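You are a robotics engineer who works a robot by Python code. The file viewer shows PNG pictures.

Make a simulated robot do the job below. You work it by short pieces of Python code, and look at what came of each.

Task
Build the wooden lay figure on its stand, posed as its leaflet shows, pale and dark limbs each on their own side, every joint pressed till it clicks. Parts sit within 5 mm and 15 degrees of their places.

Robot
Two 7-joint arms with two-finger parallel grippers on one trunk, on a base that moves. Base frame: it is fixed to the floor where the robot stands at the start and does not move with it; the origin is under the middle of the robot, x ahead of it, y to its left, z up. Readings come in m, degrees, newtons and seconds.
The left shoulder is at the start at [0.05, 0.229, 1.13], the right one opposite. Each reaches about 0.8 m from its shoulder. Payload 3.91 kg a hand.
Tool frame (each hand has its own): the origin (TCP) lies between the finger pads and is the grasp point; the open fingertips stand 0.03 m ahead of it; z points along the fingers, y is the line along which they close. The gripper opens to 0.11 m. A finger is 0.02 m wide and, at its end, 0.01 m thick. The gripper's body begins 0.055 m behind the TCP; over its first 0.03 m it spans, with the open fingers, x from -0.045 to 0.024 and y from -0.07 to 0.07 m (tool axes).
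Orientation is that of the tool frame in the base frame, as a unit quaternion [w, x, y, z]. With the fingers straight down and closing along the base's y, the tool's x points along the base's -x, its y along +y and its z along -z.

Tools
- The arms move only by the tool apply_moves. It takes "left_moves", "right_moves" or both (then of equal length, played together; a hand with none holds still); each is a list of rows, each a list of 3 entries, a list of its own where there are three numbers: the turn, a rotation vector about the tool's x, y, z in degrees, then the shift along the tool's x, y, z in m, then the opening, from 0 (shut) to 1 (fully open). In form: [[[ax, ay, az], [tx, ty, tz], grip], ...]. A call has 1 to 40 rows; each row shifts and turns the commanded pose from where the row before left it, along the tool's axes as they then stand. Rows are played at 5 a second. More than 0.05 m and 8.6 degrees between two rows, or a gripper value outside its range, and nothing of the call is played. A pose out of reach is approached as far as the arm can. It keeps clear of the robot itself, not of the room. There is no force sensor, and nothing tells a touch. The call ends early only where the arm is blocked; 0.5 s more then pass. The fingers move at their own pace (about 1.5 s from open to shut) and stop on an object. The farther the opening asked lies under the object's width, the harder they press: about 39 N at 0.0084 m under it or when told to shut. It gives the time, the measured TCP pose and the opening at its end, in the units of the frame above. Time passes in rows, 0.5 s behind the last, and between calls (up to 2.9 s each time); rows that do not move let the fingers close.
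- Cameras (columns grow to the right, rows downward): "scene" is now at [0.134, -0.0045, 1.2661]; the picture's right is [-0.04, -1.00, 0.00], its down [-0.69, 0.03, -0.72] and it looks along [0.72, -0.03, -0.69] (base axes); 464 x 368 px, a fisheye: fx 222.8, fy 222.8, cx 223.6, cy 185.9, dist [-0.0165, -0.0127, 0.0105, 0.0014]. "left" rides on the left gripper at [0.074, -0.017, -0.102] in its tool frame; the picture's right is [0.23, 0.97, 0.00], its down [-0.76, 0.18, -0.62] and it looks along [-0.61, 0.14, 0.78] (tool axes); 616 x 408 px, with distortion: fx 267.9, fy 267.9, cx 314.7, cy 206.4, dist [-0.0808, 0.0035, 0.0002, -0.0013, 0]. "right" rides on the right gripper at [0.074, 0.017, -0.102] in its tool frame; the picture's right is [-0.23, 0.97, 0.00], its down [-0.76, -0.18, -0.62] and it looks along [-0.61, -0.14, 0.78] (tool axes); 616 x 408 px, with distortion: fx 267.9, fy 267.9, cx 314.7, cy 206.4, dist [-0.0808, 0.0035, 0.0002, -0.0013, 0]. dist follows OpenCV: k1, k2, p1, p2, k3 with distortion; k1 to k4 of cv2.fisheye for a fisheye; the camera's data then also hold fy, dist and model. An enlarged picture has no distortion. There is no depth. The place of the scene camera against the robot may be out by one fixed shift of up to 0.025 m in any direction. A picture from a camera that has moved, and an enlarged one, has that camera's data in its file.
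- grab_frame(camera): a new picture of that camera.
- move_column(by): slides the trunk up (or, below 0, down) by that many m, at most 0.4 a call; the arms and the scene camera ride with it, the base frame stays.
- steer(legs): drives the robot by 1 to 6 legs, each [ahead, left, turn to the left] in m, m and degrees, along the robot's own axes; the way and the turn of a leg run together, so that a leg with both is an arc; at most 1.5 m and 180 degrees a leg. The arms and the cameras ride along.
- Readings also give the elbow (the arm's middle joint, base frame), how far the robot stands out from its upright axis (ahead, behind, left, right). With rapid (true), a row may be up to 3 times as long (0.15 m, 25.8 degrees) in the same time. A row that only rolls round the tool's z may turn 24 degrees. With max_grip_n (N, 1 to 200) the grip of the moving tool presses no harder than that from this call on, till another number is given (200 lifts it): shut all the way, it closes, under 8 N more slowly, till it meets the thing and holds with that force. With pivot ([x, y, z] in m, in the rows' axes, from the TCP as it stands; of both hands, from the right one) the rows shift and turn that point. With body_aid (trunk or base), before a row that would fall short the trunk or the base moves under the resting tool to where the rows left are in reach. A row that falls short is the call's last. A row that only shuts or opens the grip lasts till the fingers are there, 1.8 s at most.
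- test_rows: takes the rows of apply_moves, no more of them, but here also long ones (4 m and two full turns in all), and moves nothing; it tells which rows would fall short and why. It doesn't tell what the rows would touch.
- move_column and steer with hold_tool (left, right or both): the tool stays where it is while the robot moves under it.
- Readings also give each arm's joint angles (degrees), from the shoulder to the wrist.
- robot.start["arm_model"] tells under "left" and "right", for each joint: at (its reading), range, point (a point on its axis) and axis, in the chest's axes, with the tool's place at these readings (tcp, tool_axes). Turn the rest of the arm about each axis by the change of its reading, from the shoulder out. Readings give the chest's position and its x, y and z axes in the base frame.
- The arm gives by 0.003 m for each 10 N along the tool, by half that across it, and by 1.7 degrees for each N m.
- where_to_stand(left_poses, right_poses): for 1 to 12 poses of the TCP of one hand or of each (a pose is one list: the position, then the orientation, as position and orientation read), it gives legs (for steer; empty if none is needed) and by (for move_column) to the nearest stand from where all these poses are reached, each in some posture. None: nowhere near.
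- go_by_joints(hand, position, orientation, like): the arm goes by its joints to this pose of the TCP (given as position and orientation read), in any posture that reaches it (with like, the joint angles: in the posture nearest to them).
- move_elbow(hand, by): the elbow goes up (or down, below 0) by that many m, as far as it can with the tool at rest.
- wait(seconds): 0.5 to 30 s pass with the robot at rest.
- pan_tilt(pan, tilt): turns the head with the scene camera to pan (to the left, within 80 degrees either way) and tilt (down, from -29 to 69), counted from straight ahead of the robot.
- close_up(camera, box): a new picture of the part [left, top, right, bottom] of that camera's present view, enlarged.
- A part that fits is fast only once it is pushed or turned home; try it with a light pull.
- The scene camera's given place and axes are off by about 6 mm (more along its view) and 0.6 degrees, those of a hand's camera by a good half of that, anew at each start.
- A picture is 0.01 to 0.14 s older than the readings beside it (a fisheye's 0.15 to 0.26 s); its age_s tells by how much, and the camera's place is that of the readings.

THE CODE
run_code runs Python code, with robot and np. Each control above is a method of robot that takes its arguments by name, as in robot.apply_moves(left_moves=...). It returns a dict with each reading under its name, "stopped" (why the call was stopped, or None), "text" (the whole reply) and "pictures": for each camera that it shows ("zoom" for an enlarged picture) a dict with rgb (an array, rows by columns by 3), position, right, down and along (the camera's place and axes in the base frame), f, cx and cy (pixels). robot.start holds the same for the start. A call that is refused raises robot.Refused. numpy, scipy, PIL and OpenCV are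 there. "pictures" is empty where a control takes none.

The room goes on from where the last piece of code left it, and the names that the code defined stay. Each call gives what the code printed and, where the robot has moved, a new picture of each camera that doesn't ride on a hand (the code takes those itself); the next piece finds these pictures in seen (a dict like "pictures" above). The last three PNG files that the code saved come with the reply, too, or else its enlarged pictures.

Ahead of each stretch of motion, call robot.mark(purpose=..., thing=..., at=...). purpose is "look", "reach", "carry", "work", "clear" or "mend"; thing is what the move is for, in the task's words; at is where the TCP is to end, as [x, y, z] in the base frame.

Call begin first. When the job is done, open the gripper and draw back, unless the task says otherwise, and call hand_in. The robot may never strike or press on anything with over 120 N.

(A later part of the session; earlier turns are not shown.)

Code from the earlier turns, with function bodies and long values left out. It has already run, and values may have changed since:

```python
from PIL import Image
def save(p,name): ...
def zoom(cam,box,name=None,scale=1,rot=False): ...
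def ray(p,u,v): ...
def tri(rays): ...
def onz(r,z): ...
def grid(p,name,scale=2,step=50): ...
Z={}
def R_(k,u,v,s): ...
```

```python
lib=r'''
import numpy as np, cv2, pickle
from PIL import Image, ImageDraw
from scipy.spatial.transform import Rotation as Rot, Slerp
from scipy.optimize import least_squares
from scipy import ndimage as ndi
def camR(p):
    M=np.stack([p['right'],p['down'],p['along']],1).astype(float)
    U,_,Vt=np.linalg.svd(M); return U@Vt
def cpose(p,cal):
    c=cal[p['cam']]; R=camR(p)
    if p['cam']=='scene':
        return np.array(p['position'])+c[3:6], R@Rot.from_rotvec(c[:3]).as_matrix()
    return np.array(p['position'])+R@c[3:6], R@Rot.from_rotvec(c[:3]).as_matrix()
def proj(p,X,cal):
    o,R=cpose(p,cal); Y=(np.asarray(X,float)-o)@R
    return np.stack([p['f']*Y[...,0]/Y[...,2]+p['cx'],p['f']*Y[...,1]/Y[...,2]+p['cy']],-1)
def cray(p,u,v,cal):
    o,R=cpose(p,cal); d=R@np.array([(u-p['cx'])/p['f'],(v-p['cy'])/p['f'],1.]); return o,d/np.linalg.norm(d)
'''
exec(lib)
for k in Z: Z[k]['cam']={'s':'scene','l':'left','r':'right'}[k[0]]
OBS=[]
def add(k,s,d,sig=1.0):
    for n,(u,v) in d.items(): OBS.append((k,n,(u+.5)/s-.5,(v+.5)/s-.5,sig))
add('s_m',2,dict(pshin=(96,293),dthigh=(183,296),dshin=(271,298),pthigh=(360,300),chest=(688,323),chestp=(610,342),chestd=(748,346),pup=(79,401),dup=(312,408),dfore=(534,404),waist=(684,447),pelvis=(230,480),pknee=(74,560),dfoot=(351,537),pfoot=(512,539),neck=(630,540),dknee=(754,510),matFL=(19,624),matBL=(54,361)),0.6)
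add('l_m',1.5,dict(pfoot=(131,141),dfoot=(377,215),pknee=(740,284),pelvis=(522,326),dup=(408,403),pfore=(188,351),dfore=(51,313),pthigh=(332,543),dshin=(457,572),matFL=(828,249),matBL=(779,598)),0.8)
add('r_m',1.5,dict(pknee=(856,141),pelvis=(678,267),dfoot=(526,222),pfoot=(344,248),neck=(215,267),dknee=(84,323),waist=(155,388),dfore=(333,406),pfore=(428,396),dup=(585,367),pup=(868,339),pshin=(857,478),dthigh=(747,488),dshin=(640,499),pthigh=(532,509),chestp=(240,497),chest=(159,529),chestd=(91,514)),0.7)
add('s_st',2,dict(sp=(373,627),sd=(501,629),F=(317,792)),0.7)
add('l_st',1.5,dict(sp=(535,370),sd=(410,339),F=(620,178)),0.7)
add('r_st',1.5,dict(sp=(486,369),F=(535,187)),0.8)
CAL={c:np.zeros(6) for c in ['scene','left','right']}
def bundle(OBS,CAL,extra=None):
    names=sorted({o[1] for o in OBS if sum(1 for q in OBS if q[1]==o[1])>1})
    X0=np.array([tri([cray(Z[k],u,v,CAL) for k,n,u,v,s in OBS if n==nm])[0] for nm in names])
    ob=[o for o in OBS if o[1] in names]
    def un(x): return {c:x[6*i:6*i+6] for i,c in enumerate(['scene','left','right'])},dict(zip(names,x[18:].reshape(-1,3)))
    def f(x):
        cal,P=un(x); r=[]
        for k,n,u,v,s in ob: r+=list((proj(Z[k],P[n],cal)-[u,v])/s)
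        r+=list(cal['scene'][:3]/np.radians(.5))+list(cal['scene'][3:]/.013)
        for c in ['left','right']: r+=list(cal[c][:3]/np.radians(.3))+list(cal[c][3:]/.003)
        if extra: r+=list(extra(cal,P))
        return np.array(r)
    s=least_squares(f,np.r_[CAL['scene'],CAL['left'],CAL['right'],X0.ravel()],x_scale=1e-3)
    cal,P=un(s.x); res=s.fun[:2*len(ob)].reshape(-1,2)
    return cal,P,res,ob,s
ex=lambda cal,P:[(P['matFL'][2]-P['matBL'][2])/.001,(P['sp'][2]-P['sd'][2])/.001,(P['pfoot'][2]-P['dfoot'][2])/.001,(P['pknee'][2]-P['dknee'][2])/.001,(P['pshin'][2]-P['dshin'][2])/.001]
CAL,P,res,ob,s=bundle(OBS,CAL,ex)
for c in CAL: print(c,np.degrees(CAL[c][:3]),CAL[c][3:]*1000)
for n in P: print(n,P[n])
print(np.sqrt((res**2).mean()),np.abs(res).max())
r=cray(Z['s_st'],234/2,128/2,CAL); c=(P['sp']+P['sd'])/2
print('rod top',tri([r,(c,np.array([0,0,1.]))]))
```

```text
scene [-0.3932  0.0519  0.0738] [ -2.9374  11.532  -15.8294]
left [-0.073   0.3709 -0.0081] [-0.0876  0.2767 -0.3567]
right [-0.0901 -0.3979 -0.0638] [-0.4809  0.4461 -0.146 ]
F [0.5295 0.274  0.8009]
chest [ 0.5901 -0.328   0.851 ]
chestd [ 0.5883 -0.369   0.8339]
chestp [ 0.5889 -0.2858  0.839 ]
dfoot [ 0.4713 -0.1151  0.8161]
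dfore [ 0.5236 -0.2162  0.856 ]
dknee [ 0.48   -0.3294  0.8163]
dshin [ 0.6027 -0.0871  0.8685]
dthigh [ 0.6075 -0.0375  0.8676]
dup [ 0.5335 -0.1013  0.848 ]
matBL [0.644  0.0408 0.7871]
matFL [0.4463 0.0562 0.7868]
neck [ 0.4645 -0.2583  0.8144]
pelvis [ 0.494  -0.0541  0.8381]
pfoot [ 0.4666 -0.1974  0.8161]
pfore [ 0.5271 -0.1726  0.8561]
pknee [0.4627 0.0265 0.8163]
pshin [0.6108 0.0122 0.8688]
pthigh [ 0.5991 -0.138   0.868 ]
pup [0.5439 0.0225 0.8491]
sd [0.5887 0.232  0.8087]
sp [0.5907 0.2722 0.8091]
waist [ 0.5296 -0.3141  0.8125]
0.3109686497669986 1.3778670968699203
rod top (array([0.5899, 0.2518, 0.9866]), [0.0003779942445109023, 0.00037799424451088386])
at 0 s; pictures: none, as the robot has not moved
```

```python
lib2=r'''
AM=robot.start['arm_model']
def fk(h,q,full=False):
    m=AM[h]; R=np.eye(3); t=np.zeros(3); pts=[]; axs=[]
    for i in range(7):
        a=np.array(m['axis'][i]); a=a/np.linalg.norm(a); p=np.array(m['point'][i])
        pts.append(R@p+t); axs.append(R@a)
        th=np.radians(q[i]-m['at'][i]); K=np.array([[0,-a[2],a[1]],[a[2],0,-a[0]],[-a[1],a[0],0]])
        Ri=np.eye(3)+np.sin(th)*K+(1-np.cos(th))*K@K
        t=R@(p-Ri@p)+t; R=R@Ri
    X=R@np.array(m['tcp'])+t; RR=R@np.array(m['tool_axes']).T
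    return (X,RR,np.array(pts),np.array(axs)) if full else (X,RR)
def ik(h,X,R,q0,it=60):
    rg=np.array(AM[h]['range']); q=np.array(q0,float); mid=rg.mean(1); half=(rg[:,1]-rg[:,0])/2
    for k in range(it):
        x,r,pts,axs=fk(h,q,True)
        e=np.r_[X-x,0.3*Rot.from_matrix(R@r.T).as_rotvec()]
        J=np.vstack([np.cross(axs,x-pts).T,0.3*axs.T])
        Ji=J.T@np.linalg.inv(J@J.T+1e-4*np.eye(6))
        n=-((q-mid)/half)**5*0.15*(k<it-10)
        dq=Ji@e+(np.eye(7)-Ji@J)@n
        dq*=min(1,0.3/np.abs(dq).max()) if np.abs(dq).max()>0 else 1
        q=np.clip(q+np.degrees(dq),rg[:,0]+1,rg[:,1]-1)
    return q,np.linalg.norm(e),np.min(np.minimum(q-rg[:,0],rg[:,1]-q))
def ori(az,tilt):
    # az: heading (deg, from +x toward +y) in which the fingers point when tilted; the camera is on the low, trailing side
    R0=np.array([[-1,0,0],[0,1,0],[0,0,-1.]])
    return (Rot.from_euler('z',az,degrees=True)*Rot.from_euler('y',-tilt,degrees=True)).as_matrix()@R0
def quat(R):
    q=Rot.from_matrix(R).as_quat(); return [float(q[3]),float(q[0]),float(q[1]),float(q[2])]
def mat(q): return Rot.from_quat([q[1],q[2],q[3],q[0]]).as_matrix()
'''
exec(lib2)
print(ori(0,30))
def tcp(g,az,t,back=0.02): R=ori(az,t); return np.array(g)-back*R[:,2],R
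tasks=[('right','dfoot pick',(0.46,-0.13,0.795),45,30),('right','dfoot put',(0.57,0.232,0.81),-3,30),
('left','pfoot pick',(0.455,-0.21,0.795),45,30),('left','pfoot put',(0.57,0.272,0.81),-3,30),
('right','pfoot pick',(0.455,-0.21,0.795),45,30),('right','pfoot put',(0.57,0.272,0.81),-3,30),
('right','dshin pick',(0.603,-0.087,0.85),30,30),('right','dshin put',(0.59,0.232,0.88),85,30),
('left','pshin pick',(0.61,0.012,0.85),-30,30),('left','pshin put',(0.59,0.272,0.88),-85,30),
('left','pthigh pick',(0.6,-0.138,0.85),-30,30),('left','pthigh put',(0.59,0.272,0.97),-85,20),
('right','dthigh put',(0.59,0.232,0.97),85,20),('right','dknee pick',(0.48,-0.33,0.797),0,30),
('right','pelvis put',(0.59,0.252,1.01),87,20),('left','pelvis pick',(0.494,-0.054,0.815),-90,20),('left','pelvis put',(0.59,0.252,1.01),-93,20),
('right','chest pick',(0.59,-0.328,0.83),90,20),('right','chest put',(0.59,0.252,1.08),87,20),
('right','head put',(0.59,0.252,1.14),45,30),
('right','dhand put',(0.59,0.185,1.22),87,30),('right','phand put',(0.59,0.32,1.22),87,40),('right','phand put2',(0.59,0.32,1.22),45,40),
('left','phand pick',(0.455,-0.36,0.82),-70,35),('left','phand put',(0.59,0.32,1.22),-93,35),
('left','pfore pick',(0.51,-0.16,0.8),-45,25),('left','pfore put',(0.59,0.345,1.14),-93,25)]
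for bx,by in [(0.1,0),(0.15,0),(0.15,0.05)]:
    print('base',bx,by)
    for h,n,g,az,t in tasks:
        X,R=tcp(g,az,t); out=[]
        for cz in (1.05,1.13,1.28):
            q,e,mg=ik(h,X-[bx,by,cz],R,AM[h]['at']); out.append('%5.3f m%3d el%4d'%(e,mg,q[3]))
        print('  %-6s%-12s'%(h,n),' | '.join(out))
```

```text
[[-0.866  0.     0.5  ]
 [ 0.     1.     0.   ]
 [-0.5    0.    -0.866]]
base 0.1 0
  right dfoot pick   0.000 m  4 el 139 | 0.000 m 11 el 132 | 0.000 m  6 el 109
  right dfoot put    0.088 m  1 el  54 | 0.107 m  1 el  48 | 0.255 m  1 el  34
  left  pfoot pick   0.160 m  1 el  59 | 0.174 m  1 el  52 | 0.209 m  1 el  23
  left  pfoot put    0.000 m 20 el 123 | 0.000 m 25 el 118 | 0.000 m  9 el  98
  right pfoot pick   0.000 m  4 el 139 | 0.000 m 11 el 132 | 0.000 m 12 el 109
  right pfoot put    0.180 m  1 el  44 | 0.210 m  1 el  40 | 0.338 m  1 el  29
  right dshin pick   0.000 m 31 el 112 | 0.000 m 34 el 109 | 0.000 m 23 el  93
  right dshin put    0.147 m  1 el  55 | 0.160 m  1 el  53 | 0.253 m  1 el  30
  left  pshin pick   0.000 m 39 el 104 | 0.000 m 41 el 101 | 0.000 m 25 el  85
  left  pshin put    0.332 m  1 el  91 | 0.364 m  1 el  89 | 0.435 m  1 el  76
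  left  pthigh pick  0.000 m 22 el  84 | 0.000 m 21 el  81 | 0.000 m 16 el  64
  left  pthigh put   0.289 m  1 el  88 | 0.308 m  1 el  92 | 0.349 m  1 el  89
  right dthigh put   0.187 m  1 el  35 | 0.163 m  1 el  42 | 0.197 m  1 el  36
  right dknee pick   0.000 m  6 el 137 | 0.000 m 12 el 131 | 0.011 m  1 el 108
  right pelvis put   0.286 m  1 el  19 | 0.232 m  1 el  31 | 0.236 m  1 el  31
  left  pelvis pick  0.075 m  1 el 104 | 0.074 m  1 el 100 | 0.089 m  1 el  82
  left  pelvis put   0.311 m  1 el  82 | 0.326 m  1 el  89 | 0.367 m  1 el  90
  right chest pick   0.396 m  1 el  86 | 0.421 m  1 el  83 | 0.485 m  1 el  65
  right chest put    0.255 m  1 el   9 | 0.276 m  1 el  21 | 0.219 m  1 el  34
  right head put     0.096 m  1 el  24 | 0.009 m  1 el  44 | 0.000 m  4 el  59
  right dhand put    0.285 m  1 el  20 | 0.197 m  1 el  31 | 0.147 m  1 el  60
  right phand put    0.337 m  2 el  20 | 0.267 m  1 el   6 | 0.251 m  1 el  30
  right phand put2   0.259 m  1 el  18 | 0.205 m  1 el  35 | 0.080 m  1 el  47
  left  phand pick   0.098 m  1 el  63 | 0.109 m  1 el  57 | 0.209 m  1 el  37
  left  phand put    0.453 m  1 el   6 | 0.413 m  1 el  37 | 0.382 m  1 el  72
  left  pfore pick   0.000 m 20 el  94 | 0.000 m 19 el  89 | 0.000 m 15 el  68
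  left  pfore put    0.474 m  1 el  27 | 0.407 m  1 el  58 | 0.414 m  1 el  80
base 0.15 0
  right dfoot pick   0.056 m  1 el 143 | 0.000 m  3 el 140 | 0.011 m  1 el 116
  right dfoot put    0.076 m  1 el  65 | 0.086 m  1 el  59 | 0.164 m  1 el  34
  left  pfoot pick   0.164 m  1 el  66 | 0.170 m  1 el  60 | 0.229 m  1 el  35
  left  pfoot put    0.000 m 10 el 133 | 0.000 m 15 el 128 | 0.000 m  1 el 107
  right pfoot pick   0.055 m  1 el 143 | 0.000 m  3 el 140 | 0.000 m  4 el 116
  right pfoot put    0.159 m  1 el  55 | 0.175 m  1 el  49 | 0.289 m  1 el  38
  right dshin pick   0.000 m 20 el 123 | 0.000 m 23 el 120 | 0.000 m 14 el 103
  right dshin put    0.083 m  1 el  70 | 0.090 m  1 el  68 | 0.148 m  1 el  52
  left  pshin pick   0.000 m 28 el 115 | 0.000 m 31 el 112 | 0.000 m 16 el  96
  left  pshin put    0.309 m  1 el 103 | 0.346 m  1 el 102 | 0.413 m  1 el  89
  left  pthigh pick  0.000 m 22 el  95 | 0.000 m 21 el  92 | 0.000 m 18 el  75
  left  pthigh put   0.253 m  1 el 101 | 0.282 m  1 el 105 | 0.324 m  1 el 101
  right dthigh put   0.102 m  1 el  55 | 0.095 m  1 el  60 | 0.111 m  1 el  55
  right dknee pick   0.033 m  1 el 143 | 0.000 m  5 el 138 | 0.036 m  1 el 114
  right pelvis put   0.154 m  1 el  42 | 0.121 m  1 el  50 | 0.128 m  1 el  51
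  left  pelvis pick  0.019 m  1 el 114 | 0.005 m  1 el 110 | 0.000 m  3 el  92
  left  pelvis put   0.272 m  1 el  94 | 0.292 m  1 el 102 | 0.342 m  1 el 103
  right chest pick   0.374 m  1 el  99 | 0.400 m  1 el  96 | 0.456 m  1 el  79
  right chest put    0.219 m  1 el  28 | 0.147 m  1 el  43 | 0.119 m  1 el  53
  right head put     0.016 m  1 el  43 | 0.000 m  4 el  59 | 0.000 m  6 el  72
  right dhand put    0.184 m  1 el  23 | 0.120 m  1 el  53 | 0.090 m  1 el  75
  right phand put    0.292 m  1 el   3 | 0.247 m  1 el  23 | 0.138 m  1 el  48
  right phand put2   0.233 m  1 el  27 | 0.107 m  1 el  38 | 0.050 m  1 el  59
  left  phand pick   0.102 m  1 el  71 | 0.104 m  1 el  66 | 0.154 m  1 el  42
  left  phand put    0.441 m  1 el  17 | 0.343 m  1 el  57 | 0.346 m  1 el  83
  left  pfore pick   0.000 m 19 el 102 | 0.000 m 18 el  97 | 0.000 m 16 el  77
  left  pfore put    0.396 m  1 el  50 | 0.364 m  1 el  71 | 0.389 m  1 el  93
base 0.15 0.05
  right dfoot pick   0.057 m  1 el 143 | 0.000 m  3 el 140 | 0.000 m  2 el 116
  right dfoot put    0.000 m  2 el  78 | 0.000 m  2 el  73 | 0.035 m  1 el  49
  left  pfoot pick   0.251 m  1 el  56 | 0.265 m  1 el  50 | 0.355 m  1 el  31
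  left  pfoot put    0.000 m  9 el 134 | 0.000 m 15 el 128 | 0.009 m  1 el 107
  right pfoot pick   0.020 m  1 el 143 | 0.000 m  6 el 137 | 0.000 m  9 el 113
  right pfoot put    0.055 m  1 el  67 | 0.064 m  1 el  62 | 0.138 m  1 el  37
  right dshin pick   0.000 m 18 el 125 | 0.000 m 21 el 122 | 0.000 m 16 el 105
  right dshin put    0.075 m  1 el  81 | 0.080 m  1 el  79 | 0.124 m  1 el  65
  left  pshin pick   0.000 m 34 el 109 | 0.000 m 37 el 106 | 0.000 m 18 el  90
  left  pshin put    0.268 m  1 el 107 | 0.303 m  1 el 106 | 0.367 m  1 el  93
  left  pthigh pick  0.000 m 13 el  84 | 0.000 m 12 el  81 | 0.000 m  9 el  64
  left  pthigh put   0.214 m  1 el 104 | 0.240 m  1 el 108 | 0.278 m  1 el 104
  right dthigh put   0.084 m  1 el  68 | 0.080 m  1 el  73 | 0.091 m  1 el  69
  right dknee pick   0.000 m  3 el 140 | 0.000 m 10 el 133 | 0.003 m  1 el 110
  right pelvis put   0.109 m  1 el  59 | 0.099 m  1 el  66 | 0.105 m  1 el  66
  left  pelvis pick  0.008 m  1 el 107 | 0.000 m  1 el 103 | 0.002 m  1 el  85
  left  pelvis put   0.232 m  1 el  97 | 0.254 m  1 el 104 | 0.300 m  1 el 105
  right chest pick   0.419 m  1 el  93 | 0.444 m  1 el  90 | 0.504 m  1 el  73
  right chest put    0.130 m  1 el  47 | 0.107 m  1 el  60 | 0.099 m  1 el  68
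  right head put     0.000 m 11 el  59 | 0.000 m 14 el  73 | 0.000 m 16 el  84
  right dhand put    0.145 m  1 el  43 | 0.106 m  1 el  64 | 0.088 m  1 el  84
  right phand put    0.266 m  1 el  12 | 0.139 m  1 el  41 | 0.103 m  1 el  64
  right phand put2   0.058 m  1 el  32 | 0.000 m  3 el  55 | 0.000 m  7 el  74
  left  phand pick   0.201 m  1 el  61 | 0.209 m  1 el  55 | 0.299 m  1 el  41
  left  phand put    0.319 m  1 el  45 | 0.281 m  1 el  69 | 0.301 m  1 el  91
  left  pfore pick   0.000 m 10 el  91 | 0.000 m  9 el  86 | 0.000 m  7 el  65
  left  pfore put    0.325 m  1 el  63 | 0.309 m  1 el  80 | 0.344 m  1 el  99
at 0 s; pictures: none, as the robot has not moved
```

```python
def ori(az,tilt):
    # fingers point along heading az, tilt from straight down; camera on the upper, leading side
    R0=np.array([[1,0,0],[0,-1,0],[0,0,-1.]])
    return (Rot.from_euler('z',az,degrees=True)*Rot.from_euler('y',-tilt,degrees=True)).as_matrix()@R0
SEED={'left':[70,30,-60,90,-60,60,0],'right':[70,30,-60,90,-60,60,0]}
for h in SEED: print(h,fk(h,SEED[h]))
tasks=[('right','dfoot pick',(0.46,-0.13,0.795),45,45),('right','dfoot put',(0.57,0.232,0.81),-3,45),
('left','dfoot pick',(0.46,-0.13,0.795),45,45),('left','dfoot put',(0.57,0.232,0.81),-3,45),
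('left','pfoot pick',(0.455,-0.21,0.795),45,45),('left','pfoot put',(0.57,0.272,0.81),-3,45),
('right','pfoot pick',(0.455,-0.21,0.795),45,45),('right','pfoot put',(0.57,0.272,0.81),-3,45),
('right','dshin pick',(0.603,-0.087,0.85),30,45),('right','dshin put',(0.59,0.232,0.88),80,45),
('left','pshin pick',(0.61,0.012,0.85),-30,45),('left','pshin put',(0.59,0.272,0.88),-85,45),
('left','pknee pick',(0.463,0.026,0.797),-45,45),
('left','pthigh pick',(0.6,-0.138,0.85),-30,45),('left','pthigh put',(0.59,0.272,0.97),-85,45),
('right','dthigh put',(0.59,0.232,0.97),80,45),('right','dknee pick',(0.48,-0.33,0.797),0,45),
('right','pelvis put',(0.59,0.252,1.01),87,30),('left','pelvis pick',(0.494,-0.054,0.815),-90,30),('left','pelvis put',(0.59,0.252,1.01),-93,30),
('right','chest pick',(0.59,-0.328,0.83),90,20),('right','chest put',(0.59,0.252,1.08),87,20),
('right','head put',(0.59,0.252,1.14),45,30),
('right','dhand put',(0.59,0.185,1.22),87,30),('right','phand put',(0.59,0.32,1.22),87,45),('right','phand put2',(0.59,0.32,1.22),45,45),
('left','phand pick',(0.455,-0.36,0.82),-70,35),('left','phand put',(0.59,0.32,1.22),-93,35),
('left','pfore pick',(0.51,-0.16,0.8),-45,25),('left','pfore put',(0.59,0.345,1.14),-93,25)]
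def ikm(h,X,R):
    best=None
    for sd in ([70,30,-60,90,-60,60,0],[30,20,-10,80,-90,40,0],[90,50,-90,90,-90,80,0],[30,20,0,80,0,40,90],[30,20,0,80,0,-40,-90]):
        q,e,mg=ik(h,X,R,sd,40)
        sc=(e>.002)*1000*e+(e>.002)*100-mg
        if best is None or sc<best[0]: best=(sc,q,e,mg)
        if e<.002 and mg>15: break
    return best[1:]
for bx,by in [(0.08,0.03),(0.13,0.03)]:
    print('base',bx,by)
    for h,n,g,az,t in tasks:
        X,R=tcp(g,az,t); out=[]
        for cz in (1.13,1.28):
            q,e,mg=ikm(h,X-[bx,by,cz],R); out.append('%5.3f m%3d %s'%(e,mg,np.round(q).astype(int)))
        print('  %-6s%-12s'%(h,n),' | '.join(out))
```

```text
left (array([ 0.4826, -0.0201, -0.068 ]), array([[ 0.7304, -0.6742, -0.1096],
       [-0.3371, -0.2163, -0.9163],
       [ 0.594 ,  0.7062, -0.3853]]))
right (array([ 0.4827,  0.0201, -0.068 ]), array([[ 0.7304,  0.6742, -0.1094],
       [ 0.337 , -0.2165,  0.9163],
       [ 0.594 , -0.7062, -0.3853]]))
base 0.08 0.03
  right dfoot pick   0.000 m 14 [  -7   48  -21  130 -136   53   -4] | 0.000 m 22 [  -2   46  -42  104 -141   27   -8]
  right dfoot put    0.035 m  1 [ 51 -22 -79  58   1 -85 -98] | 0.129 m  1 [  49  -22 -113   23 -160   59  100]
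  left  dfoot pick   0.140 m  1 [  36  -22  -73   55  -17 -114  -71] | 0.183 m  1 [ 29 -22 -72  19 -22 -91 -58]
  left  dfoot put    0.000 m 23 [  30   50  -55  120   14  -69 -119] | 0.000 m 47 [  18   40  -57   97   -4  -49 -115]
  left  pfoot pick   0.304 m  1 [  39  -22  -74   39  -15 -114  -67] | 0.415 m  1 [ 29 -22 -59  11 -36 -96 -58]
  left  pfoot put    0.000 m 23 [  27   56  -51  120   18  -63 -121] | 0.000 m 47 [  17   45  -55   97   -1  -44 -116]
  right pfoot pick   0.000 m 17 [  28   83  -67  126 -129   19   11] | 0.000 m 42 [   5   61  -53  101 -121   13  -17]
  right pfoot put    0.136 m  1 [ 55 -22 -83  47   6 -82 -95] | 0.185 m  1 [ 39 -22 -73  14 -21 -58 -89]
  right dshin pick   0.000 m 21 [  58   49  -77  113 -142   51   43] | 0.000 m 45 [  48   41  -86   94   18  -33 -127]
  right dshin put    0.000 m 23 [ 73   0 -84  68 -94  45 -19] | 0.000 m 15 [ 57  -7 -84  46 -91  36 -42]
  left  pshin pick   0.000 m 16 [  71   25  -92  102 -148   57   62] | 0.000 m 42 [  48   20  -85   83   14  -44 -123]
  left  pshin put    0.000 m 43 [ 57  57 -59  82 -66  72 -71] | 0.000 m 50 [ 44  46 -59  64 -68  65 -89]
  left  pknee pick   0.000 m 19 [  47   37  -86  124   17  -58 -130] | 0.000 m 44 [  35   31  -90  100   -2  -38 -124]
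  left  pthigh pick  0.000 m 20 [  80   -3 -103   82 -143   57   75] | 0.000 m 16 [  48   -7  -85   60   10  -47 -121]
  left  pthigh put   0.000 m 36 [ 67  59 -60  85 -63  78 -63] | 0.000 m 46 [ 51  53 -59  77 -67  68 -78]
  right dthigh put   0.000 m 24 [ 83   1 -82  71 -89  51 -14] | 0.000 m 21 [ 67  -1 -85  62 -95  41 -25]
  right dknee pick   0.000 m 15 [ -25   83  -14  128    9  -41 -104] | 0.000 m 41 [ -11   58  -34  103   -8  -30 -109]
  right pelvis put   0.000 m  9 [ 95 -14 -84  47 -77  70 -27] | 0.000 m  8 [ 78 -14 -87  45 -87  59 -32]
  left  pelvis pick  0.000 m 41 [  68   19  -88   95 -103   58  -15] | 0.000 m 35 [  53   13  -91   76 -109   46  -29]
  left  pelvis put   0.000 m 26 [ 87  52 -74  84 -67  88 -59] | 0.000 m 38 [ 67  51 -71  83 -77  76 -67]
  right chest pick   0.000 m 35 [ 66  58 -72  74 -81  80 -79] | 0.000 m 47 [ 52  46 -71  54 -84  67 -92]
  right chest put    0.076 m  1 [107 -22 -85  20 -70  87 -36] | 0.004 m  1 [ 89 -22 -88  35 -83  73 -31]
  right head put     0.000 m  5 [115 -17 -87  49 -81  75  24] | 0.000 m  9 [ 97 -13 -91  63 -99  65  35]
  right dhand put    0.000 m 10 [118 -13 -79  31 -61  90 -34] | 0.000 m 21 [100  -1 -81  60 -73  75 -24]
  right phand put    0.093 m  1 [118 -22 -67   3 -64  80 -45] | 0.000 m  1 [ 97 -21 -79  37 -70  61 -33]
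  right phand put2   0.059 m  1 [122 -22 -85  36 -82  65  24] | 0.000 m  3 [ 104  -20  -90   58 -104   56   41]
  left  phand pick   0.184 m  1 [  66  -22  -93   47 -121   51   18] | 0.205 m  1 [  49  -22 -108   19 -114   32    4]
  left  phand put    0.000 m  5 [120  45 -92  53 -47 110 -68] | 0.000 m 17 [ 94  56 -75  74 -59  97 -68]
  left  pfore pick   0.000 m 15 [  69   -7  -94   79 -128   67   47] | 0.000 m 10 [  51  -12  -95   56   39  -52 -142]
  left  pfore put    0.000 m 10 [115  51 -93  65 -57 104 -70] | 0.000 m 22 [ 87  58 -76  78 -70  93 -71]
base 0.13 0.03
  right dfoot pick   0.000 m  6 [ -22   46  -13  138 -140   53   -7] | 0.000 m 19 [ -17   43  -31  110 -144   28  -14]
  right dfoot put    0.024 m  1 [ 43 -22 -78  68  -7 -93 -99] | 0.099 m  1 [ 32 -22 -80  38 -20 -68 -89]
  left  dfoot pick   0.131 m  1 [  61  -22 -106   62 -138  114  143] | 0.192 m  1 [  35  -22 -109   29 -161   98  135]
  left  dfoot put    0.000 m 14 [  20   52  -51  129    9  -72 -118] | 0.000 m 38 [   8   42  -52  105  -10  -51 -114]
  left  pfoot pick   0.278 m  1 [  53  -22 -103   45 -148  114  136] | 0.317 m  1 [  33  -22 -113   17 -159  100  133]
  left  pfoot put    0.000 m 14 [  16   60  -45  129   12  -65 -118] | 0.000 m 38 [   7   47  -50  105   -7  -46 -114]
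  right pfoot pick   0.000 m 10 [ -38   51    9  133 -118   46  -24] | 0.000 m 36 [ -14   61  -38  107 -127   13  -18]
  right pfoot put    0.114 m  1 [ 48 -22 -83  57   0 -90 -94] | 0.137 m  1 [ 34 -22 -80  23 -20 -64 -87]
  right dshin pick   0.000 m 15 [  53   52  -75  123 -149   56   48] | 0.000 m 40 [  39   45  -80  104   11  -39 -126]
  right dshin put    0.000 m 27 [  73    4  -88   81 -104   44   -4] | 0.000 m 22 [  56   -1  -89   63 -105   33  -23]
  left  pshin pick   0.000 m 31 [  56   26  -78  113   24  -69 -124] | 0.000 m 45 [  41   23  -82   93    7  -51 -122]
  left  pshin put    0.000 m 47 [ 50  65 -56  95 -65  67 -69] | 0.000 m 55 [ 37  54 -58  79 -68  59 -86]
  left  pknee pick   0.000 m 12 [  39   37  -85  132    9  -65 -129] | 0.000 m 38 [  26   33  -88  106   -9  -43 -125]
  left  pthigh pick  0.000 m 17 [  81   -2 -105   92 -146   64   83] | 0.000 m 19 [  42   -4  -84   72    3  -55 -119]
  left  pthigh put   0.000 m 40 [ 61  67 -56  98 -61  75 -60] | 0.000 m 51 [ 44  62 -57  91 -66  63 -75]
  right dthigh put   0.000 m 27 [ 84   5 -84  85 -96  49  -1] | 0.000 m 26 [  66    3  -89   76 -106   40   -9]
  right dknee pick   0.000 m  9 [ -36   26   21  135 -150   58    6] | 0.000 m 15 [ -30   11   17  108 -149   38  -20]
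  right pelvis put   0.000 m 14 [ 95  -8 -85  65 -80  67 -14] | 0.000 m 14 [ 78  -9 -90  64 -94  58 -17]
  left  pelvis pick  0.000 m 38 [  67   20  -90  106 -110   58   -5] | 0.000 m 39 [  50   16  -93   87 -119   46  -18]
  left  pelvis put   0.000 m 28 [ 84  60 -70  98 -67  87 -53] | 0.000 m 41 [ 62  59 -68  97 -78  73 -62]
  right chest pick   0.000 m 37 [ 60  67 -69  88 -82  77 -74] | 0.000 m 51 [ 46  56 -70  70 -85  63 -86]
  right chest put    0.000 m  4 [108 -18 -86  47 -69  81 -20] | 0.000 m  7 [ 89 -15 -90  57 -85  71 -16]
  right head put     0.000 m  9 [117 -13 -87  63 -82  74  35] | 0.000 m 12 [  99  -11  -92   76 -101   66   46]
  right dhand put    0.000 m 19 [118  -4 -79  54 -60  85 -21] | 0.000 m 26 [101   3 -81  76 -75  72 -13]
  right phand put    0.012 m  1 [116 -22 -76  33 -60  71 -26] | 0.000 m  8 [ 97 -14 -81  57 -76  56 -17]
  right phand put2   0.000 m  1 [124 -22 -84  51 -86  66  36] | 0.000 m  5 [ 107  -18  -91   70 -107   59   53]
  left  phand pick   0.168 m  1 [  62  -22  -93   56 -131   56   27] | 0.174 m  1 [  43  -22 -101   28 -135   36   15]
  left  phand put    0.000 m  7 [121  54 -89  69 -46 108 -60] | 0.000 m 18 [ 90  65 -69  88 -58  96 -62]
  left  pfore pick   0.000 m 16 [  68   -7  -96   88 -132   72   56] | 0.000 m 13 [  46   -9  -94   67   30  -59 -135]
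  left  pfore put    0.000 m 10 [116  60 -90  80 -56 104 -63] | 0.000 m 22 [ 82  67 -71  92 -69  92 -66]
at 0 s; pictures: none, as the robot has not moved
```

```python
Z['s_g']=zoom('scene',[75,25,195,175],None); Z['s_g']['cam']='scene'
def draw(p,items,name,scale=2,cal=None):
    im=Image.fromarray(p['rgb']); im=im.resize((int(im.width*scale),int(im.height*scale)),Image.LANCZOS); d=ImageDraw.Draw(im)
    for X,col in items:
        X=np.atleast_2d(X); uv=(proj(p,X,cal or CAL)+.5)*scale-.5
        if len(uv)==1: u,v=uv[0]; d.line([u-5,v,u+5,v],fill=col); d.line([u,v-5,u,v+5],fill=col)
        else: d.line([tuple(a) for a in uv],fill=col)
    if name: im.save(name)
    return im
pL=np.array(robot.start['left_position']); RL=mat(robot.start['left_orientation'])
T=lambda v: pL+np.array(v)@RL.T
box=lambda x0,x1,y0,y1,z:[[x0,y0,z],[x1,y0,z],[x1,y1,z],[x0,y1,z],[x0,y0,z]]
draw(Z['s_g'],[(T([0.074,-0.017,-0.102]),'red'),(T(box(-.045,.024,-.07,.07,-.055)),'yellow'),(T(box(-.01,.01,.055,.065,.03)),'red'),(T(box(-.01,.01,-.055,-.065,.03)),'red')],'a.png')
p=zoom('scene',[260,0,464,215],'b.png',2)
p=zoom('right',[560,180,616,300],'c.png',1)
```

```text
at 0 s; pictures: a.png, b.png, c.png
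```

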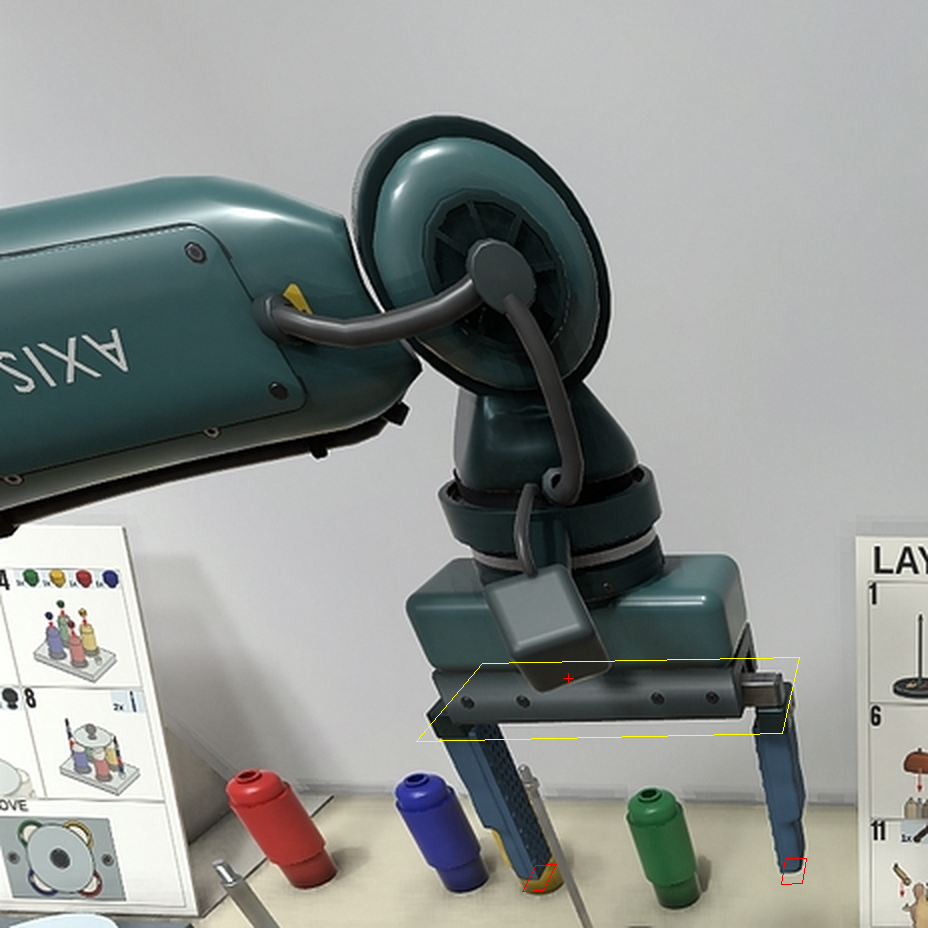

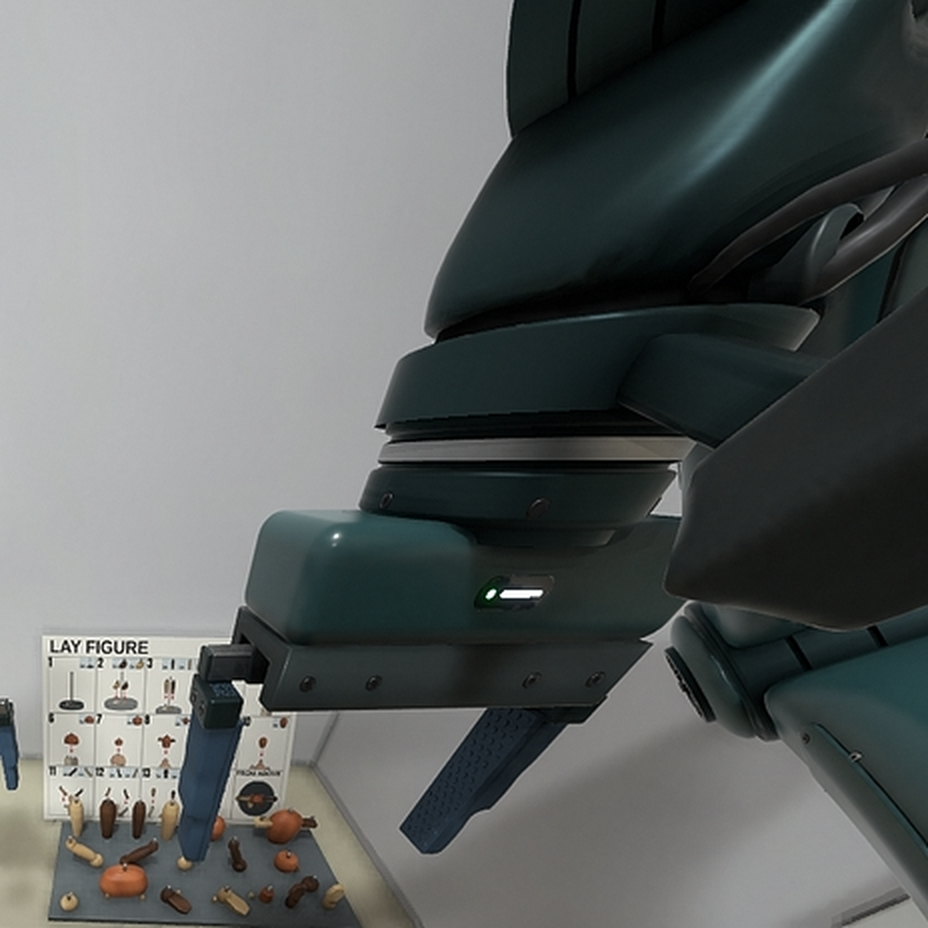

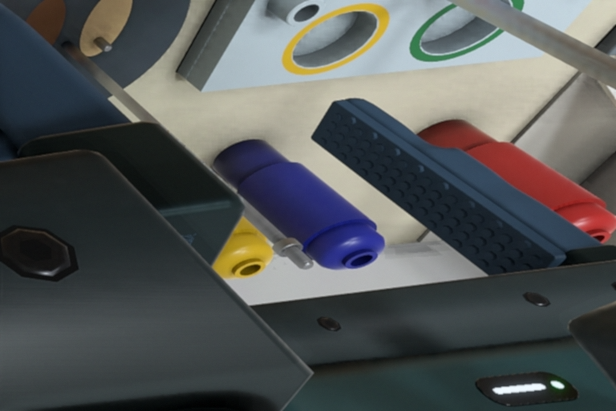

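```python
Z['s_n']=zoom('scene',[40,130,170,225],'a.png',2); Z['s_n']['cam']='scene'
Z['l_n']=zoom('left',[400,130,600,290],'b.png',1.5); Z['l_n']['cam']='left'
tasks=[('right','dfoot pick',(0.462,-0.124,0.797),45,45),('right','dfoot put',(0.578,0.232,0.81),-3,45),
('right','pfoot pick',(0.458,-0.206,0.797),45,45),('right','pfoot put',(0.578,0.272,0.81),-3,45),
('right','dshin pick',(0.603,-0.087,0.845),20,40),('right','dshin put',(0.59,0.232,0.88),75,40),
('left','pshin pick',(0.61,0.012,0.845),-50,40),('left','pshin put',(0.59,0.272,0.88),-75,40),
('left','pknee pick',(0.463,0.026,0.797),-60,35),
('left','pthigh pick',(0.6,-0.138,0.845),-50,40),('left','pthigh put',(0.59,0.272,0.97),-75,40),
('right','dthigh put',(0.59,0.232,0.97),75,40),('right','dknee pick',(0.48,-0.33,0.797),0,35),
('right','pelvis pick',(0.494,-0.054,0.81),90,15),('right','pelvis put',(0.59,0.252,1.01),87,15),
('right','chest pick',(0.59,-0.328,0.825),90,15),('right','chest put',(0.59,0.252,1.08),87,15),
('right','head put',(0.59,0.252,1.14),45,30),
('right','dhand put',(0.59,0.185,1.22),87,30),('right','phand pick',(0.455,-0.36,0.82),90,30),('right','phand put',(0.59,0.32,1.22),87,30),
('left','pup pick',(0.52,-0.025,0.8),-115,20),('left','pup put',(0.59,0.293,1.09),-93,20),
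('left','pfore pick',(0.51,-0.15,0.8),-45,20),('left','pfore put',(0.59,0.345,1.14),-93,20)]
for bx,by,hd in [(0.12,0.14,0),(0.14,0.10,8),(0.15,0.06,15)]:
    print('base',bx,by,hd); Rb=Rot.from_euler('z',hd,degrees=True).as_matrix()
    for h,n,g,az,t in tasks:
        X,R=tcp(g,az,t); out=[]
        for cz in (1.15,1.25):
            q,e,mg=ikm(h,Rb.T@(X-[bx,by,cz]),Rb.T@R); out.append('%5.3f m%3d %-32s'%(e,mg,np.round(q).astype(int)))
        print('  %-6s%-12s'%(h,n),' | '.join(out))
```

```text
85 -112   41  -10]
  left  pshin pick   0.000 m 29 [  72   11  -95   90 -134   50   43] | 0.000 m 19 [  58    8  -94   78 -144   42   38]
  left  pshin put    0.000 m 38 [ 57  55 -69 105 -88  55 -35]    | 0.000 m 48 [ 48  50 -71  96 -91  46 -44]   
  left  pknee pick   0.000 m 17 [  60   15  -98  111 -147   61   46] | 0.000 m 35 [  51   13 -103   97   23  -49 -134]
  left  pthigh pick  0.000 m  4 [  69  -18  -93   60   47  -50 -140] | 0.016 m  1 [  58  -22  -97   42   42  -37 -145]
  left  pthigh put   0.000 m 35 [ 68  56 -66 109 -82  63 -28]    | 0.000 m 39 [ 56  54 -69 105 -88  54 -35]   
  right dthigh put   0.000 m 44 [ 81  21 -83  98 -98  55   1]    | 0.000 m 43 [  69   21  -86   94 -108   48   -3]
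  right dknee pick   0.000 m 20 [  54   99  -97  116 -143   21   54] | 0.000 m 31 [ -33   49   11  102 -133   38    3]
  right pelvis pick  0.000 m 26 [  58   60  -80  117 -103   69  -35] | 0.000 m 38 [  48   54  -82  105 -112   59  -39]
  right pelvis put   0.000 m 25 [ 98   2 -90  74 -78  78 -15]    | 0.000 m 25 [ 86   3 -92  75 -89  73 -15]   
  right chest pick   0.000 m 35 [ 60  67 -69  69 -83  80 -92]    | 0.000 m 44 [  51   58  -69   56  -84   70 -100]
  right chest put    0.000 m 24 [107   1 -88  70 -71  83 -17]    | 0.000 m 25 [ 95   3 -90  75 -82  77 -15]   
  right head put     0.000 m 31 [113   8 -86  87 -85  74  38]    | 0.000 m 32 [103   9 -91  95 -98  68  44]   
  right dhand put    0.000 m 29 [114  16 -78  73 -60  86 -21]    | 0.000 m 37 [102  20 -78  86 -70  78 -18]   
  right phand pick   0.000 m 42 [  34   88  -60   80  -55   72 -112] | 0.000 m 47 [  26   76  -59   66  -58   67 -120]
  right phand put    0.000 m 14 [116  -9 -80  49 -61  84 -23]    | 0.000 m 19 [105  -3 -81  65 -71  74 -17]   
  left  pup pick     0.000 m 18 [ 70  -5 -92  69 -95  67 -43]    | 0.000 m 13 [  58  -10  -93   54 -101   61  -54]
  left  pup put      0.000 m 24 [103  45 -83  94 -66  90 -40]    | 0.000 m 31 [ 88  48 -80  99 -77  83 -41]   
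  left  pfore pick   0.097 m  1 [  62  -22  -90   52   50  -71 -140] | 0.153 m  1 [  49  -22  -90   36   40  -59 -146]
  left  pfore put    0.000 m 17 [110  49 -85  88 -61  97 -47]    | 0.000 m 25 [ 94  53 -80  97 -71  90 -47]   
base 0.14 0.1 8
  right dfoot pick   0.000 m  8 [ -48   33   19  135 -120   50  -35] | 0.000 m 24 [ -41   57  -11  117 -136   16  -11]
  right dfoot put    0.000 m 16 [  78   -7 -115   91 -143   89  123] | 0.000 m 15 [  21   -8  -64   75  -28  -80 -102]
  right pfoot pick   0.000 m 17 [  19  104  -83  127 -102  -13  -20] | 0.000 m 34 [  13   87  -84  110 -100  -18  -26]
  right pfoot put    0.000 m 10 [  75  -13 -112   81 -144   89  118] | 0.000 m  8 [ 26 -14 -68  65 -26 -80 -98]   
  right dshin pick   0.000 m 13 [  22   68  -48  130   29  -59 -128] | 0.000 m 27 [  17   61  -56  117   14  -47 -124]
  right dshin put    0.000 m 42 [  70   25  -87  102 -116   49   12] | 0.000 m 39 [  58   23  -87   92 -124   42    6]
  left  pshin pick   0.000 m 31 [  70    9  -94   93 -133   50   37] | 0.000 m 21 [  56    7  -93   81 -142   42   31]
  left  pshin put    0.000 m 42 [ 59  49 -69 101 -84  59 -42]    | 0.000 m 52 [ 49  45 -71  92 -87  51 -52]   
  left  pknee pick   0.000 m 17 [  57   15  -97  114 -146   61   38] | 0.000 m 35 [  54   12 -109   99   25  -46 -136]
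  left  pthigh pick  0.000 m  4 [  68  -19  -94   67 -134   51   38] | 0.000 m  1 [  56  -22  -98   51 -141   40   33]
  left  pthigh put   0.000 m 39 [ 70  51 -67 105 -79  66 -35]    | 0.000 m 43 [ 58  49 -69 101 -85  58 -43]   
  right dthigh put   0.000 m 38 [  82   26  -84  106 -106   55   15] | 0.000 m 42 [  69   25  -87  101 -117   49   12]
  right dknee pick   0.000 m 17 [ -42   23   43  127 -133   66   -9] | 0.000 m 23 [ -43   26   29  111 -137   46   -9]
  right pelvis pick  0.000 m 16 [  54   67  -79  128 -110   67  -22] | 0.000 m 28 [  42   60  -82  115 -120   57  -25]
  right pelvis put   0.000 m 30 [ 99   7 -90  81 -80  78  -5]    | 0.000 m 30 [ 87   7 -92  82 -92  72  -4]   
  right chest pick   0.000 m 45 [ 46  84 -64  87 -78  70 -84]    | 0.000 m 55 [ 38  75 -66  76 -79  60 -90]   
  right chest put    0.000 m 29 [107   6 -88  77 -72  82  -7]    | 0.000 m 30 [ 95   8 -91  82 -84  76  -4]   
  right head put     0.000 m 33 [115  11 -87  92 -87  75  48]    | 0.000 m 35 [ 104   12  -92  100 -100   70   55]
  right dhand put    0.000 m 30 [114  22 -77  82 -63  84 -10]    | 0.000 m 38 [102  26 -78  95 -73  76  -7]   
  right phand pick   0.000 m 42 [  37  105  -80   95  -42   57 -118] | 0.000 m 44 [  22   91  -76   82  -37   49 -127]
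  right phand put    0.000 m 20 [116  -3 -79  57 -65  82 -12]    | 0.000 m 25 [105   2 -82  72 -75  73  -7]   
  left  pup pick     0.000 m 16 [ 69  -6 -94  73 -95  68 -45]    | 0.000 m 12 [  53  -10  -88   59 -109   67  -56]
  left  pup put      0.000 m 24 [103  40 -84  90 -65  91 -47]    | 0.000 m 30 [ 89  43 -82  96 -75  84 -48]   
  left  pfore pick   0.087 m  1 [  59  -22  -92   62   47  -73 -140] | 0.122 m  1 [  45  -22  -93   46   36  -63 -147]
  left  pfore put    0.000 m 17 [111  43 -87  83 -59  98 -54]    | 0.000 m 24 [ 96  48 -82  92 -69  90 -54]   
base 0.15 0.06 15
  right dfoot pick   0.000 m  2 [ -54   19   21  141 -127   51  -37] | 0.000 m 15 [ -50   26    7  122 -128   32  -41]
  right dfoot put    0.000 m 15 [  78   -7 -115   88 -140   92  126] | 0.000 m 13 [ 21 -10 -62  73 -30 -83 -98]   
  right pfoot pick   0.000 m 10 [ -49    8   42  133 -108   68  -59] | 0.000 m 18 [-47  10  30 116  73 -54 108]   
  right pfoot put    0.000 m  9 [  75  -13 -112   78 -142   91  121] | 0.000 m  7 [ 27 -16 -66  61 -26 -82 -93]   
  right dshin pick   0.000 m  7 [ -6 -15  17 137   6 -90 154]    | 0.000 m 21 [   4   60  -46  123    6  -54 -117]
  right dshin put    0.000 m 39 [  70   27  -87  105 -123   51   23] | 0.000 m 31 [  56   25  -86   95 -132   44   17]
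  left  pshin pick   0.000 m 31 [  69    8  -94   93 -129   48   30] | 0.000 m 26 [  55    6  -93   81 -138   41   22]
  left  pshin put    0.000 m 49 [ 61  44 -69  94 -81  63 -50]    | 0.000 m 58 [ 51  39 -71  85 -84  57 -61]   
  left  pknee pick   0.000 m 21 [  55   17  -95  116 -143   60   29] | 0.000 m 33 [  59   12 -114  101   27  -41 -138]
  left  pthigh pick  0.000 m  4 [  66  -18  -93   71 -134   52   34] | 0.000 m  2 [  53  -20  -96   57 -141   41   28]
  left  pthigh put   0.000 m 45 [ 71  45 -68  98 -75  70 -43]    | 0.000 m 50 [ 60  44 -69  94 -81  63 -51]   
  right dthigh put   0.000 m 35 [  83   28  -86  108 -111   56   25] | 0.000 m 39 [  69   27  -87  104 -124   50   22]
  right dknee pick   0.000 m 10 [ -45    7   49  134 -135   68  -13] | 0.000 m 19 [ -46    9   36  118 -140   48  -15]
  right pelvis pick  0.000 m 10 [  22   64  -47  134 -119   77  -16] | 0.000 m 23 [  39   62  -83  121 -127   56  -13]
  right pelvis put   0.000 m 32 [ 99  10 -90  83 -82  77   2]    | 0.000 m 32 [ 87  10 -93  84 -93  71   3]   
  right chest pick   0.000 m 44 [ 40  97 -68 100 -73  58 -80]    | 0.000 m 55 [ 31  86 -70  89 -75  48 -84]   
  right chest put    0.000 m 31 [107   9 -89  79 -74  82   0]    | 0.000 m 33 [ 95  10 -91  84 -85  75   2]   
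  right head put     0.000 m 34 [116  12 -89  93 -88  77  54]    | 0.000 m 35 [ 105   13  -93  100 -101   72   61]
  right dhand put    0.000 m 31 [115  25 -77  87 -65  83  -3]    | 0.000 m 39 [103  29 -79  99 -76  75   1]   
  right phand pick   0.000 m 32 [  46  115  -96  105  -40   49 -119] | 0.000 m 36 [  31   99  -97   93  -25   38 -135]
  right phand put    0.000 m 22 [116   0 -80  59 -68  81  -6]    | 0.000 m 27 [105   5 -82  74 -78  72   0]   
  left  pup pick     0.000 m 15 [ 69  -7 -94  75 -95  70 -49]    | 0.000 m 12 [  52  -10  -89   61 -109   69  -60]
  left  pup put      0.000 m 22 [104  35 -86  84 -63  92 -55]    | 0.000 m 29 [ 90  37 -83  89 -74  85 -56]   
  left  pfore pick   0.067 m  1 [  57  -22  -93   68   47  -75 -142] | 0.087 m  1 [  43  -22  -95   54   36  -64 -149]
  left  pfore put    0.000 m 16 [111  37 -89  75 -58  99 -63]    | 0.000 m 23 [ 97  41 -85  84 -68  91 -62]
at 0 s; pictures: a.png, b.png
```

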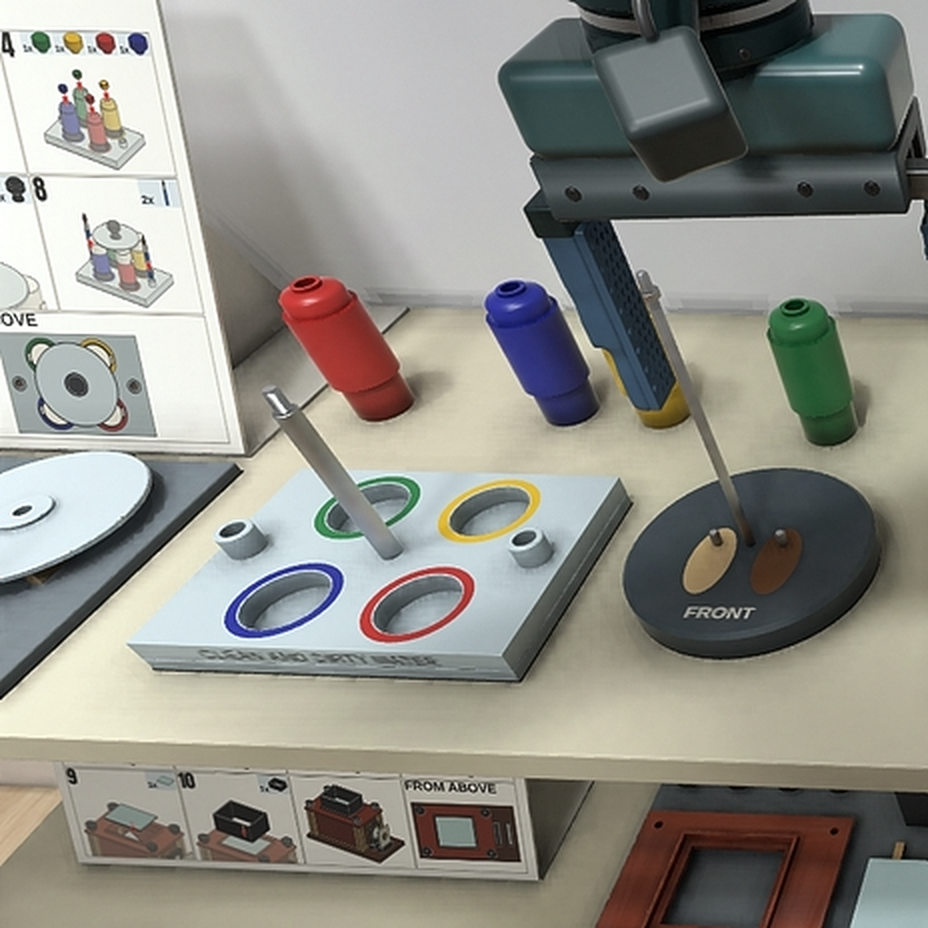

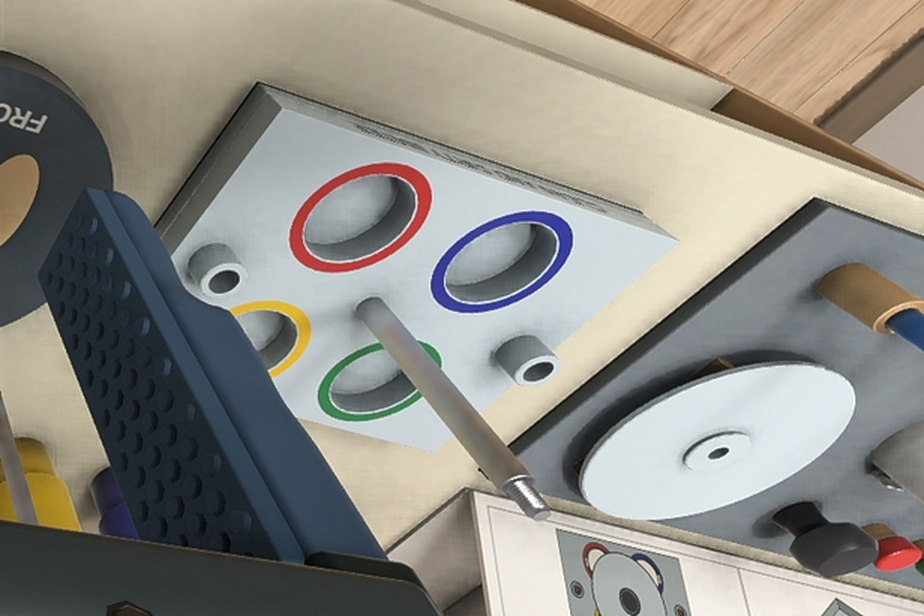

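```python
add('s_n',2,dict(post=(270,390),carFR=(502,654),carFL=(129,641),holeR=(523,540),holeL=(233,529)),0.7)
add('l_n',1.5,dict(post=(540,514),carFR=(279,108),carFL=(679,239),holeR=(224,279),holeL=(538,371)),0.8)
add('r_st',1.5,dict(holeR=(908,294),carFR=(887,28)),1.0)
Z['r_rod']=zoom('right',[560,180,616,300]); Z['r_rod']['cam']='right'
add('r_rod',1,dict(rod=(308,265),holeR=(307,12)),0.8); add('s_st',2,dict(rod=(234,128)),0.7)
ex=lambda cal,P:[(P['matFL'][2]-P['matBL'][2])/.001,(P['sp'][2]-P['sd'][2])/.0005,(P['pfoot'][2]-P['dfoot'][2])/.0005,(P['pknee'][2]-P['dknee'][2])/.0005,(P['pshin'][2]-P['dshin'][2])/.0005,(P['carFL'][2]-P['carFR'][2])/.001,*((P['rod']-(P['sp']+P['sd'])/2)[:2]/.0005)]
CAL,P,res,ob,s=bundle(OBS,CAL,ex)
for c in CAL: print(c,np.degrees(CAL[c][:3]),CAL[c][3:]*1000)
for n in ['post','rod','sp','sd','matFL','dfoot','pfoot','carFR']: print(n,P[n])
print(np.sqrt((res**2).mean()),np.abs(res).max())
def rows_between(poses,p0,R0,grip=1.0):
    rows=[]
    for p,R in poses:
        rows.append([np.degrees(Rot.from_matrix(R0.T@R).as_rotvec()).tolist(),(R0.T@(p-p0)).tolist(),grip]); p0,R0=p,R
    return rows
def hyp(base,X,R):
    bx,by,hd,dz=base; Rb=Rot.from_euler('z',hd,degrees=True).as_matrix()
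    return Rb.T@(X-[bx,by,dz]),Rb.T@R
base=(0.13,0.12,5,0.09)
up=np.array([0,0,.1])
seq=[tcp((0.42,-0.05,1.08),120,10),tcp((0.462,-0.124,0.9),45,45),tcp((0.462,-0.124,0.797),45,45),tcp((0.46,-0.1,0.88),45,45),tcp((0.53,0.2,0.87),5,45),tcp((0.578,0.232,0.81),-3,45),tcp((0.53,0.2,0.87),5,45),tcp((0.458,-0.206,0.88),45,45),tcp((0.458,-0.206,0.797),45,45),tcp((0.458,-0.206,0.88),45,45),tcp((0.53,0.25,0.87),5,45),tcp((0.578,0.272,0.81),-3,45)]
rows=rows_between([hyp(base,*a) for a in seq],np.array(robot.start['right_position']),mat(robot.start['right_orientation']))
r=robot.test_rows(right_moves=rows); print(r['text'])
seq=[tcp((0.55,0.25,1.08),-110,10),tcp((0.61,0.012,0.95),-55,40),tcp((0.61,0.012,0.845),-55,40),tcp((0.61,0.012,0.95),-55,40),tcp((0.5,0.25,1.0),-75,40),tcp((0.59,0.272,0.88),-75,40),tcp((0.463,0.026,0.797),-60,35),tcp((0.6,-0.138,0.845),-70,40),tcp((0.6,-0.138,0.95),-70,40),tcp((0.59,0.272,0.97),-75,40)]
rows=rows_between([hyp(base,*a) for a in seq],np.array(robot.start['left_position']),mat(robot.start['left_orientation']))
r=robot.test_rows(left_moves=rows); print(r['text'])
```

```text
scene [-0.2456  0.1794 -0.0973] [ -3.3366  11.3684 -17.8154]
left [-0.0975 -0.2607 -0.2254] [ 2.1239 -2.5142 -0.9286]
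right [ 0.3274 -0.3179 -0.0642] [-1.3319  3.8768  0.8011]
post [0.5819 0.4567 0.9258]
rod [0.5829 0.2466 0.9898]
sp [0.5841 0.2661 0.815 ]
sd [0.582  0.2267 0.8147]
matFL [0.4436 0.0543 0.7903]
dfoot [ 0.4675 -0.1148  0.8213]
pfoot [ 0.4626 -0.1962  0.8216]
carFR [0.504  0.3623 0.7947]
1.297672966922583 6.634628033031049
right hand would fall short: row 3, 4, 5, 6, 7, 8, 11, 12 (row 3: joint 3, 5 at its end (1 is at the shoulder); short by 0.071 m and 0.0 degrees; another posture of the arm reaches the last pose; with body_aid the robot looks for a place from which the rows are in reach)
every row is in reach
at 0 s; pictures: scene, 027_zoom.png
```

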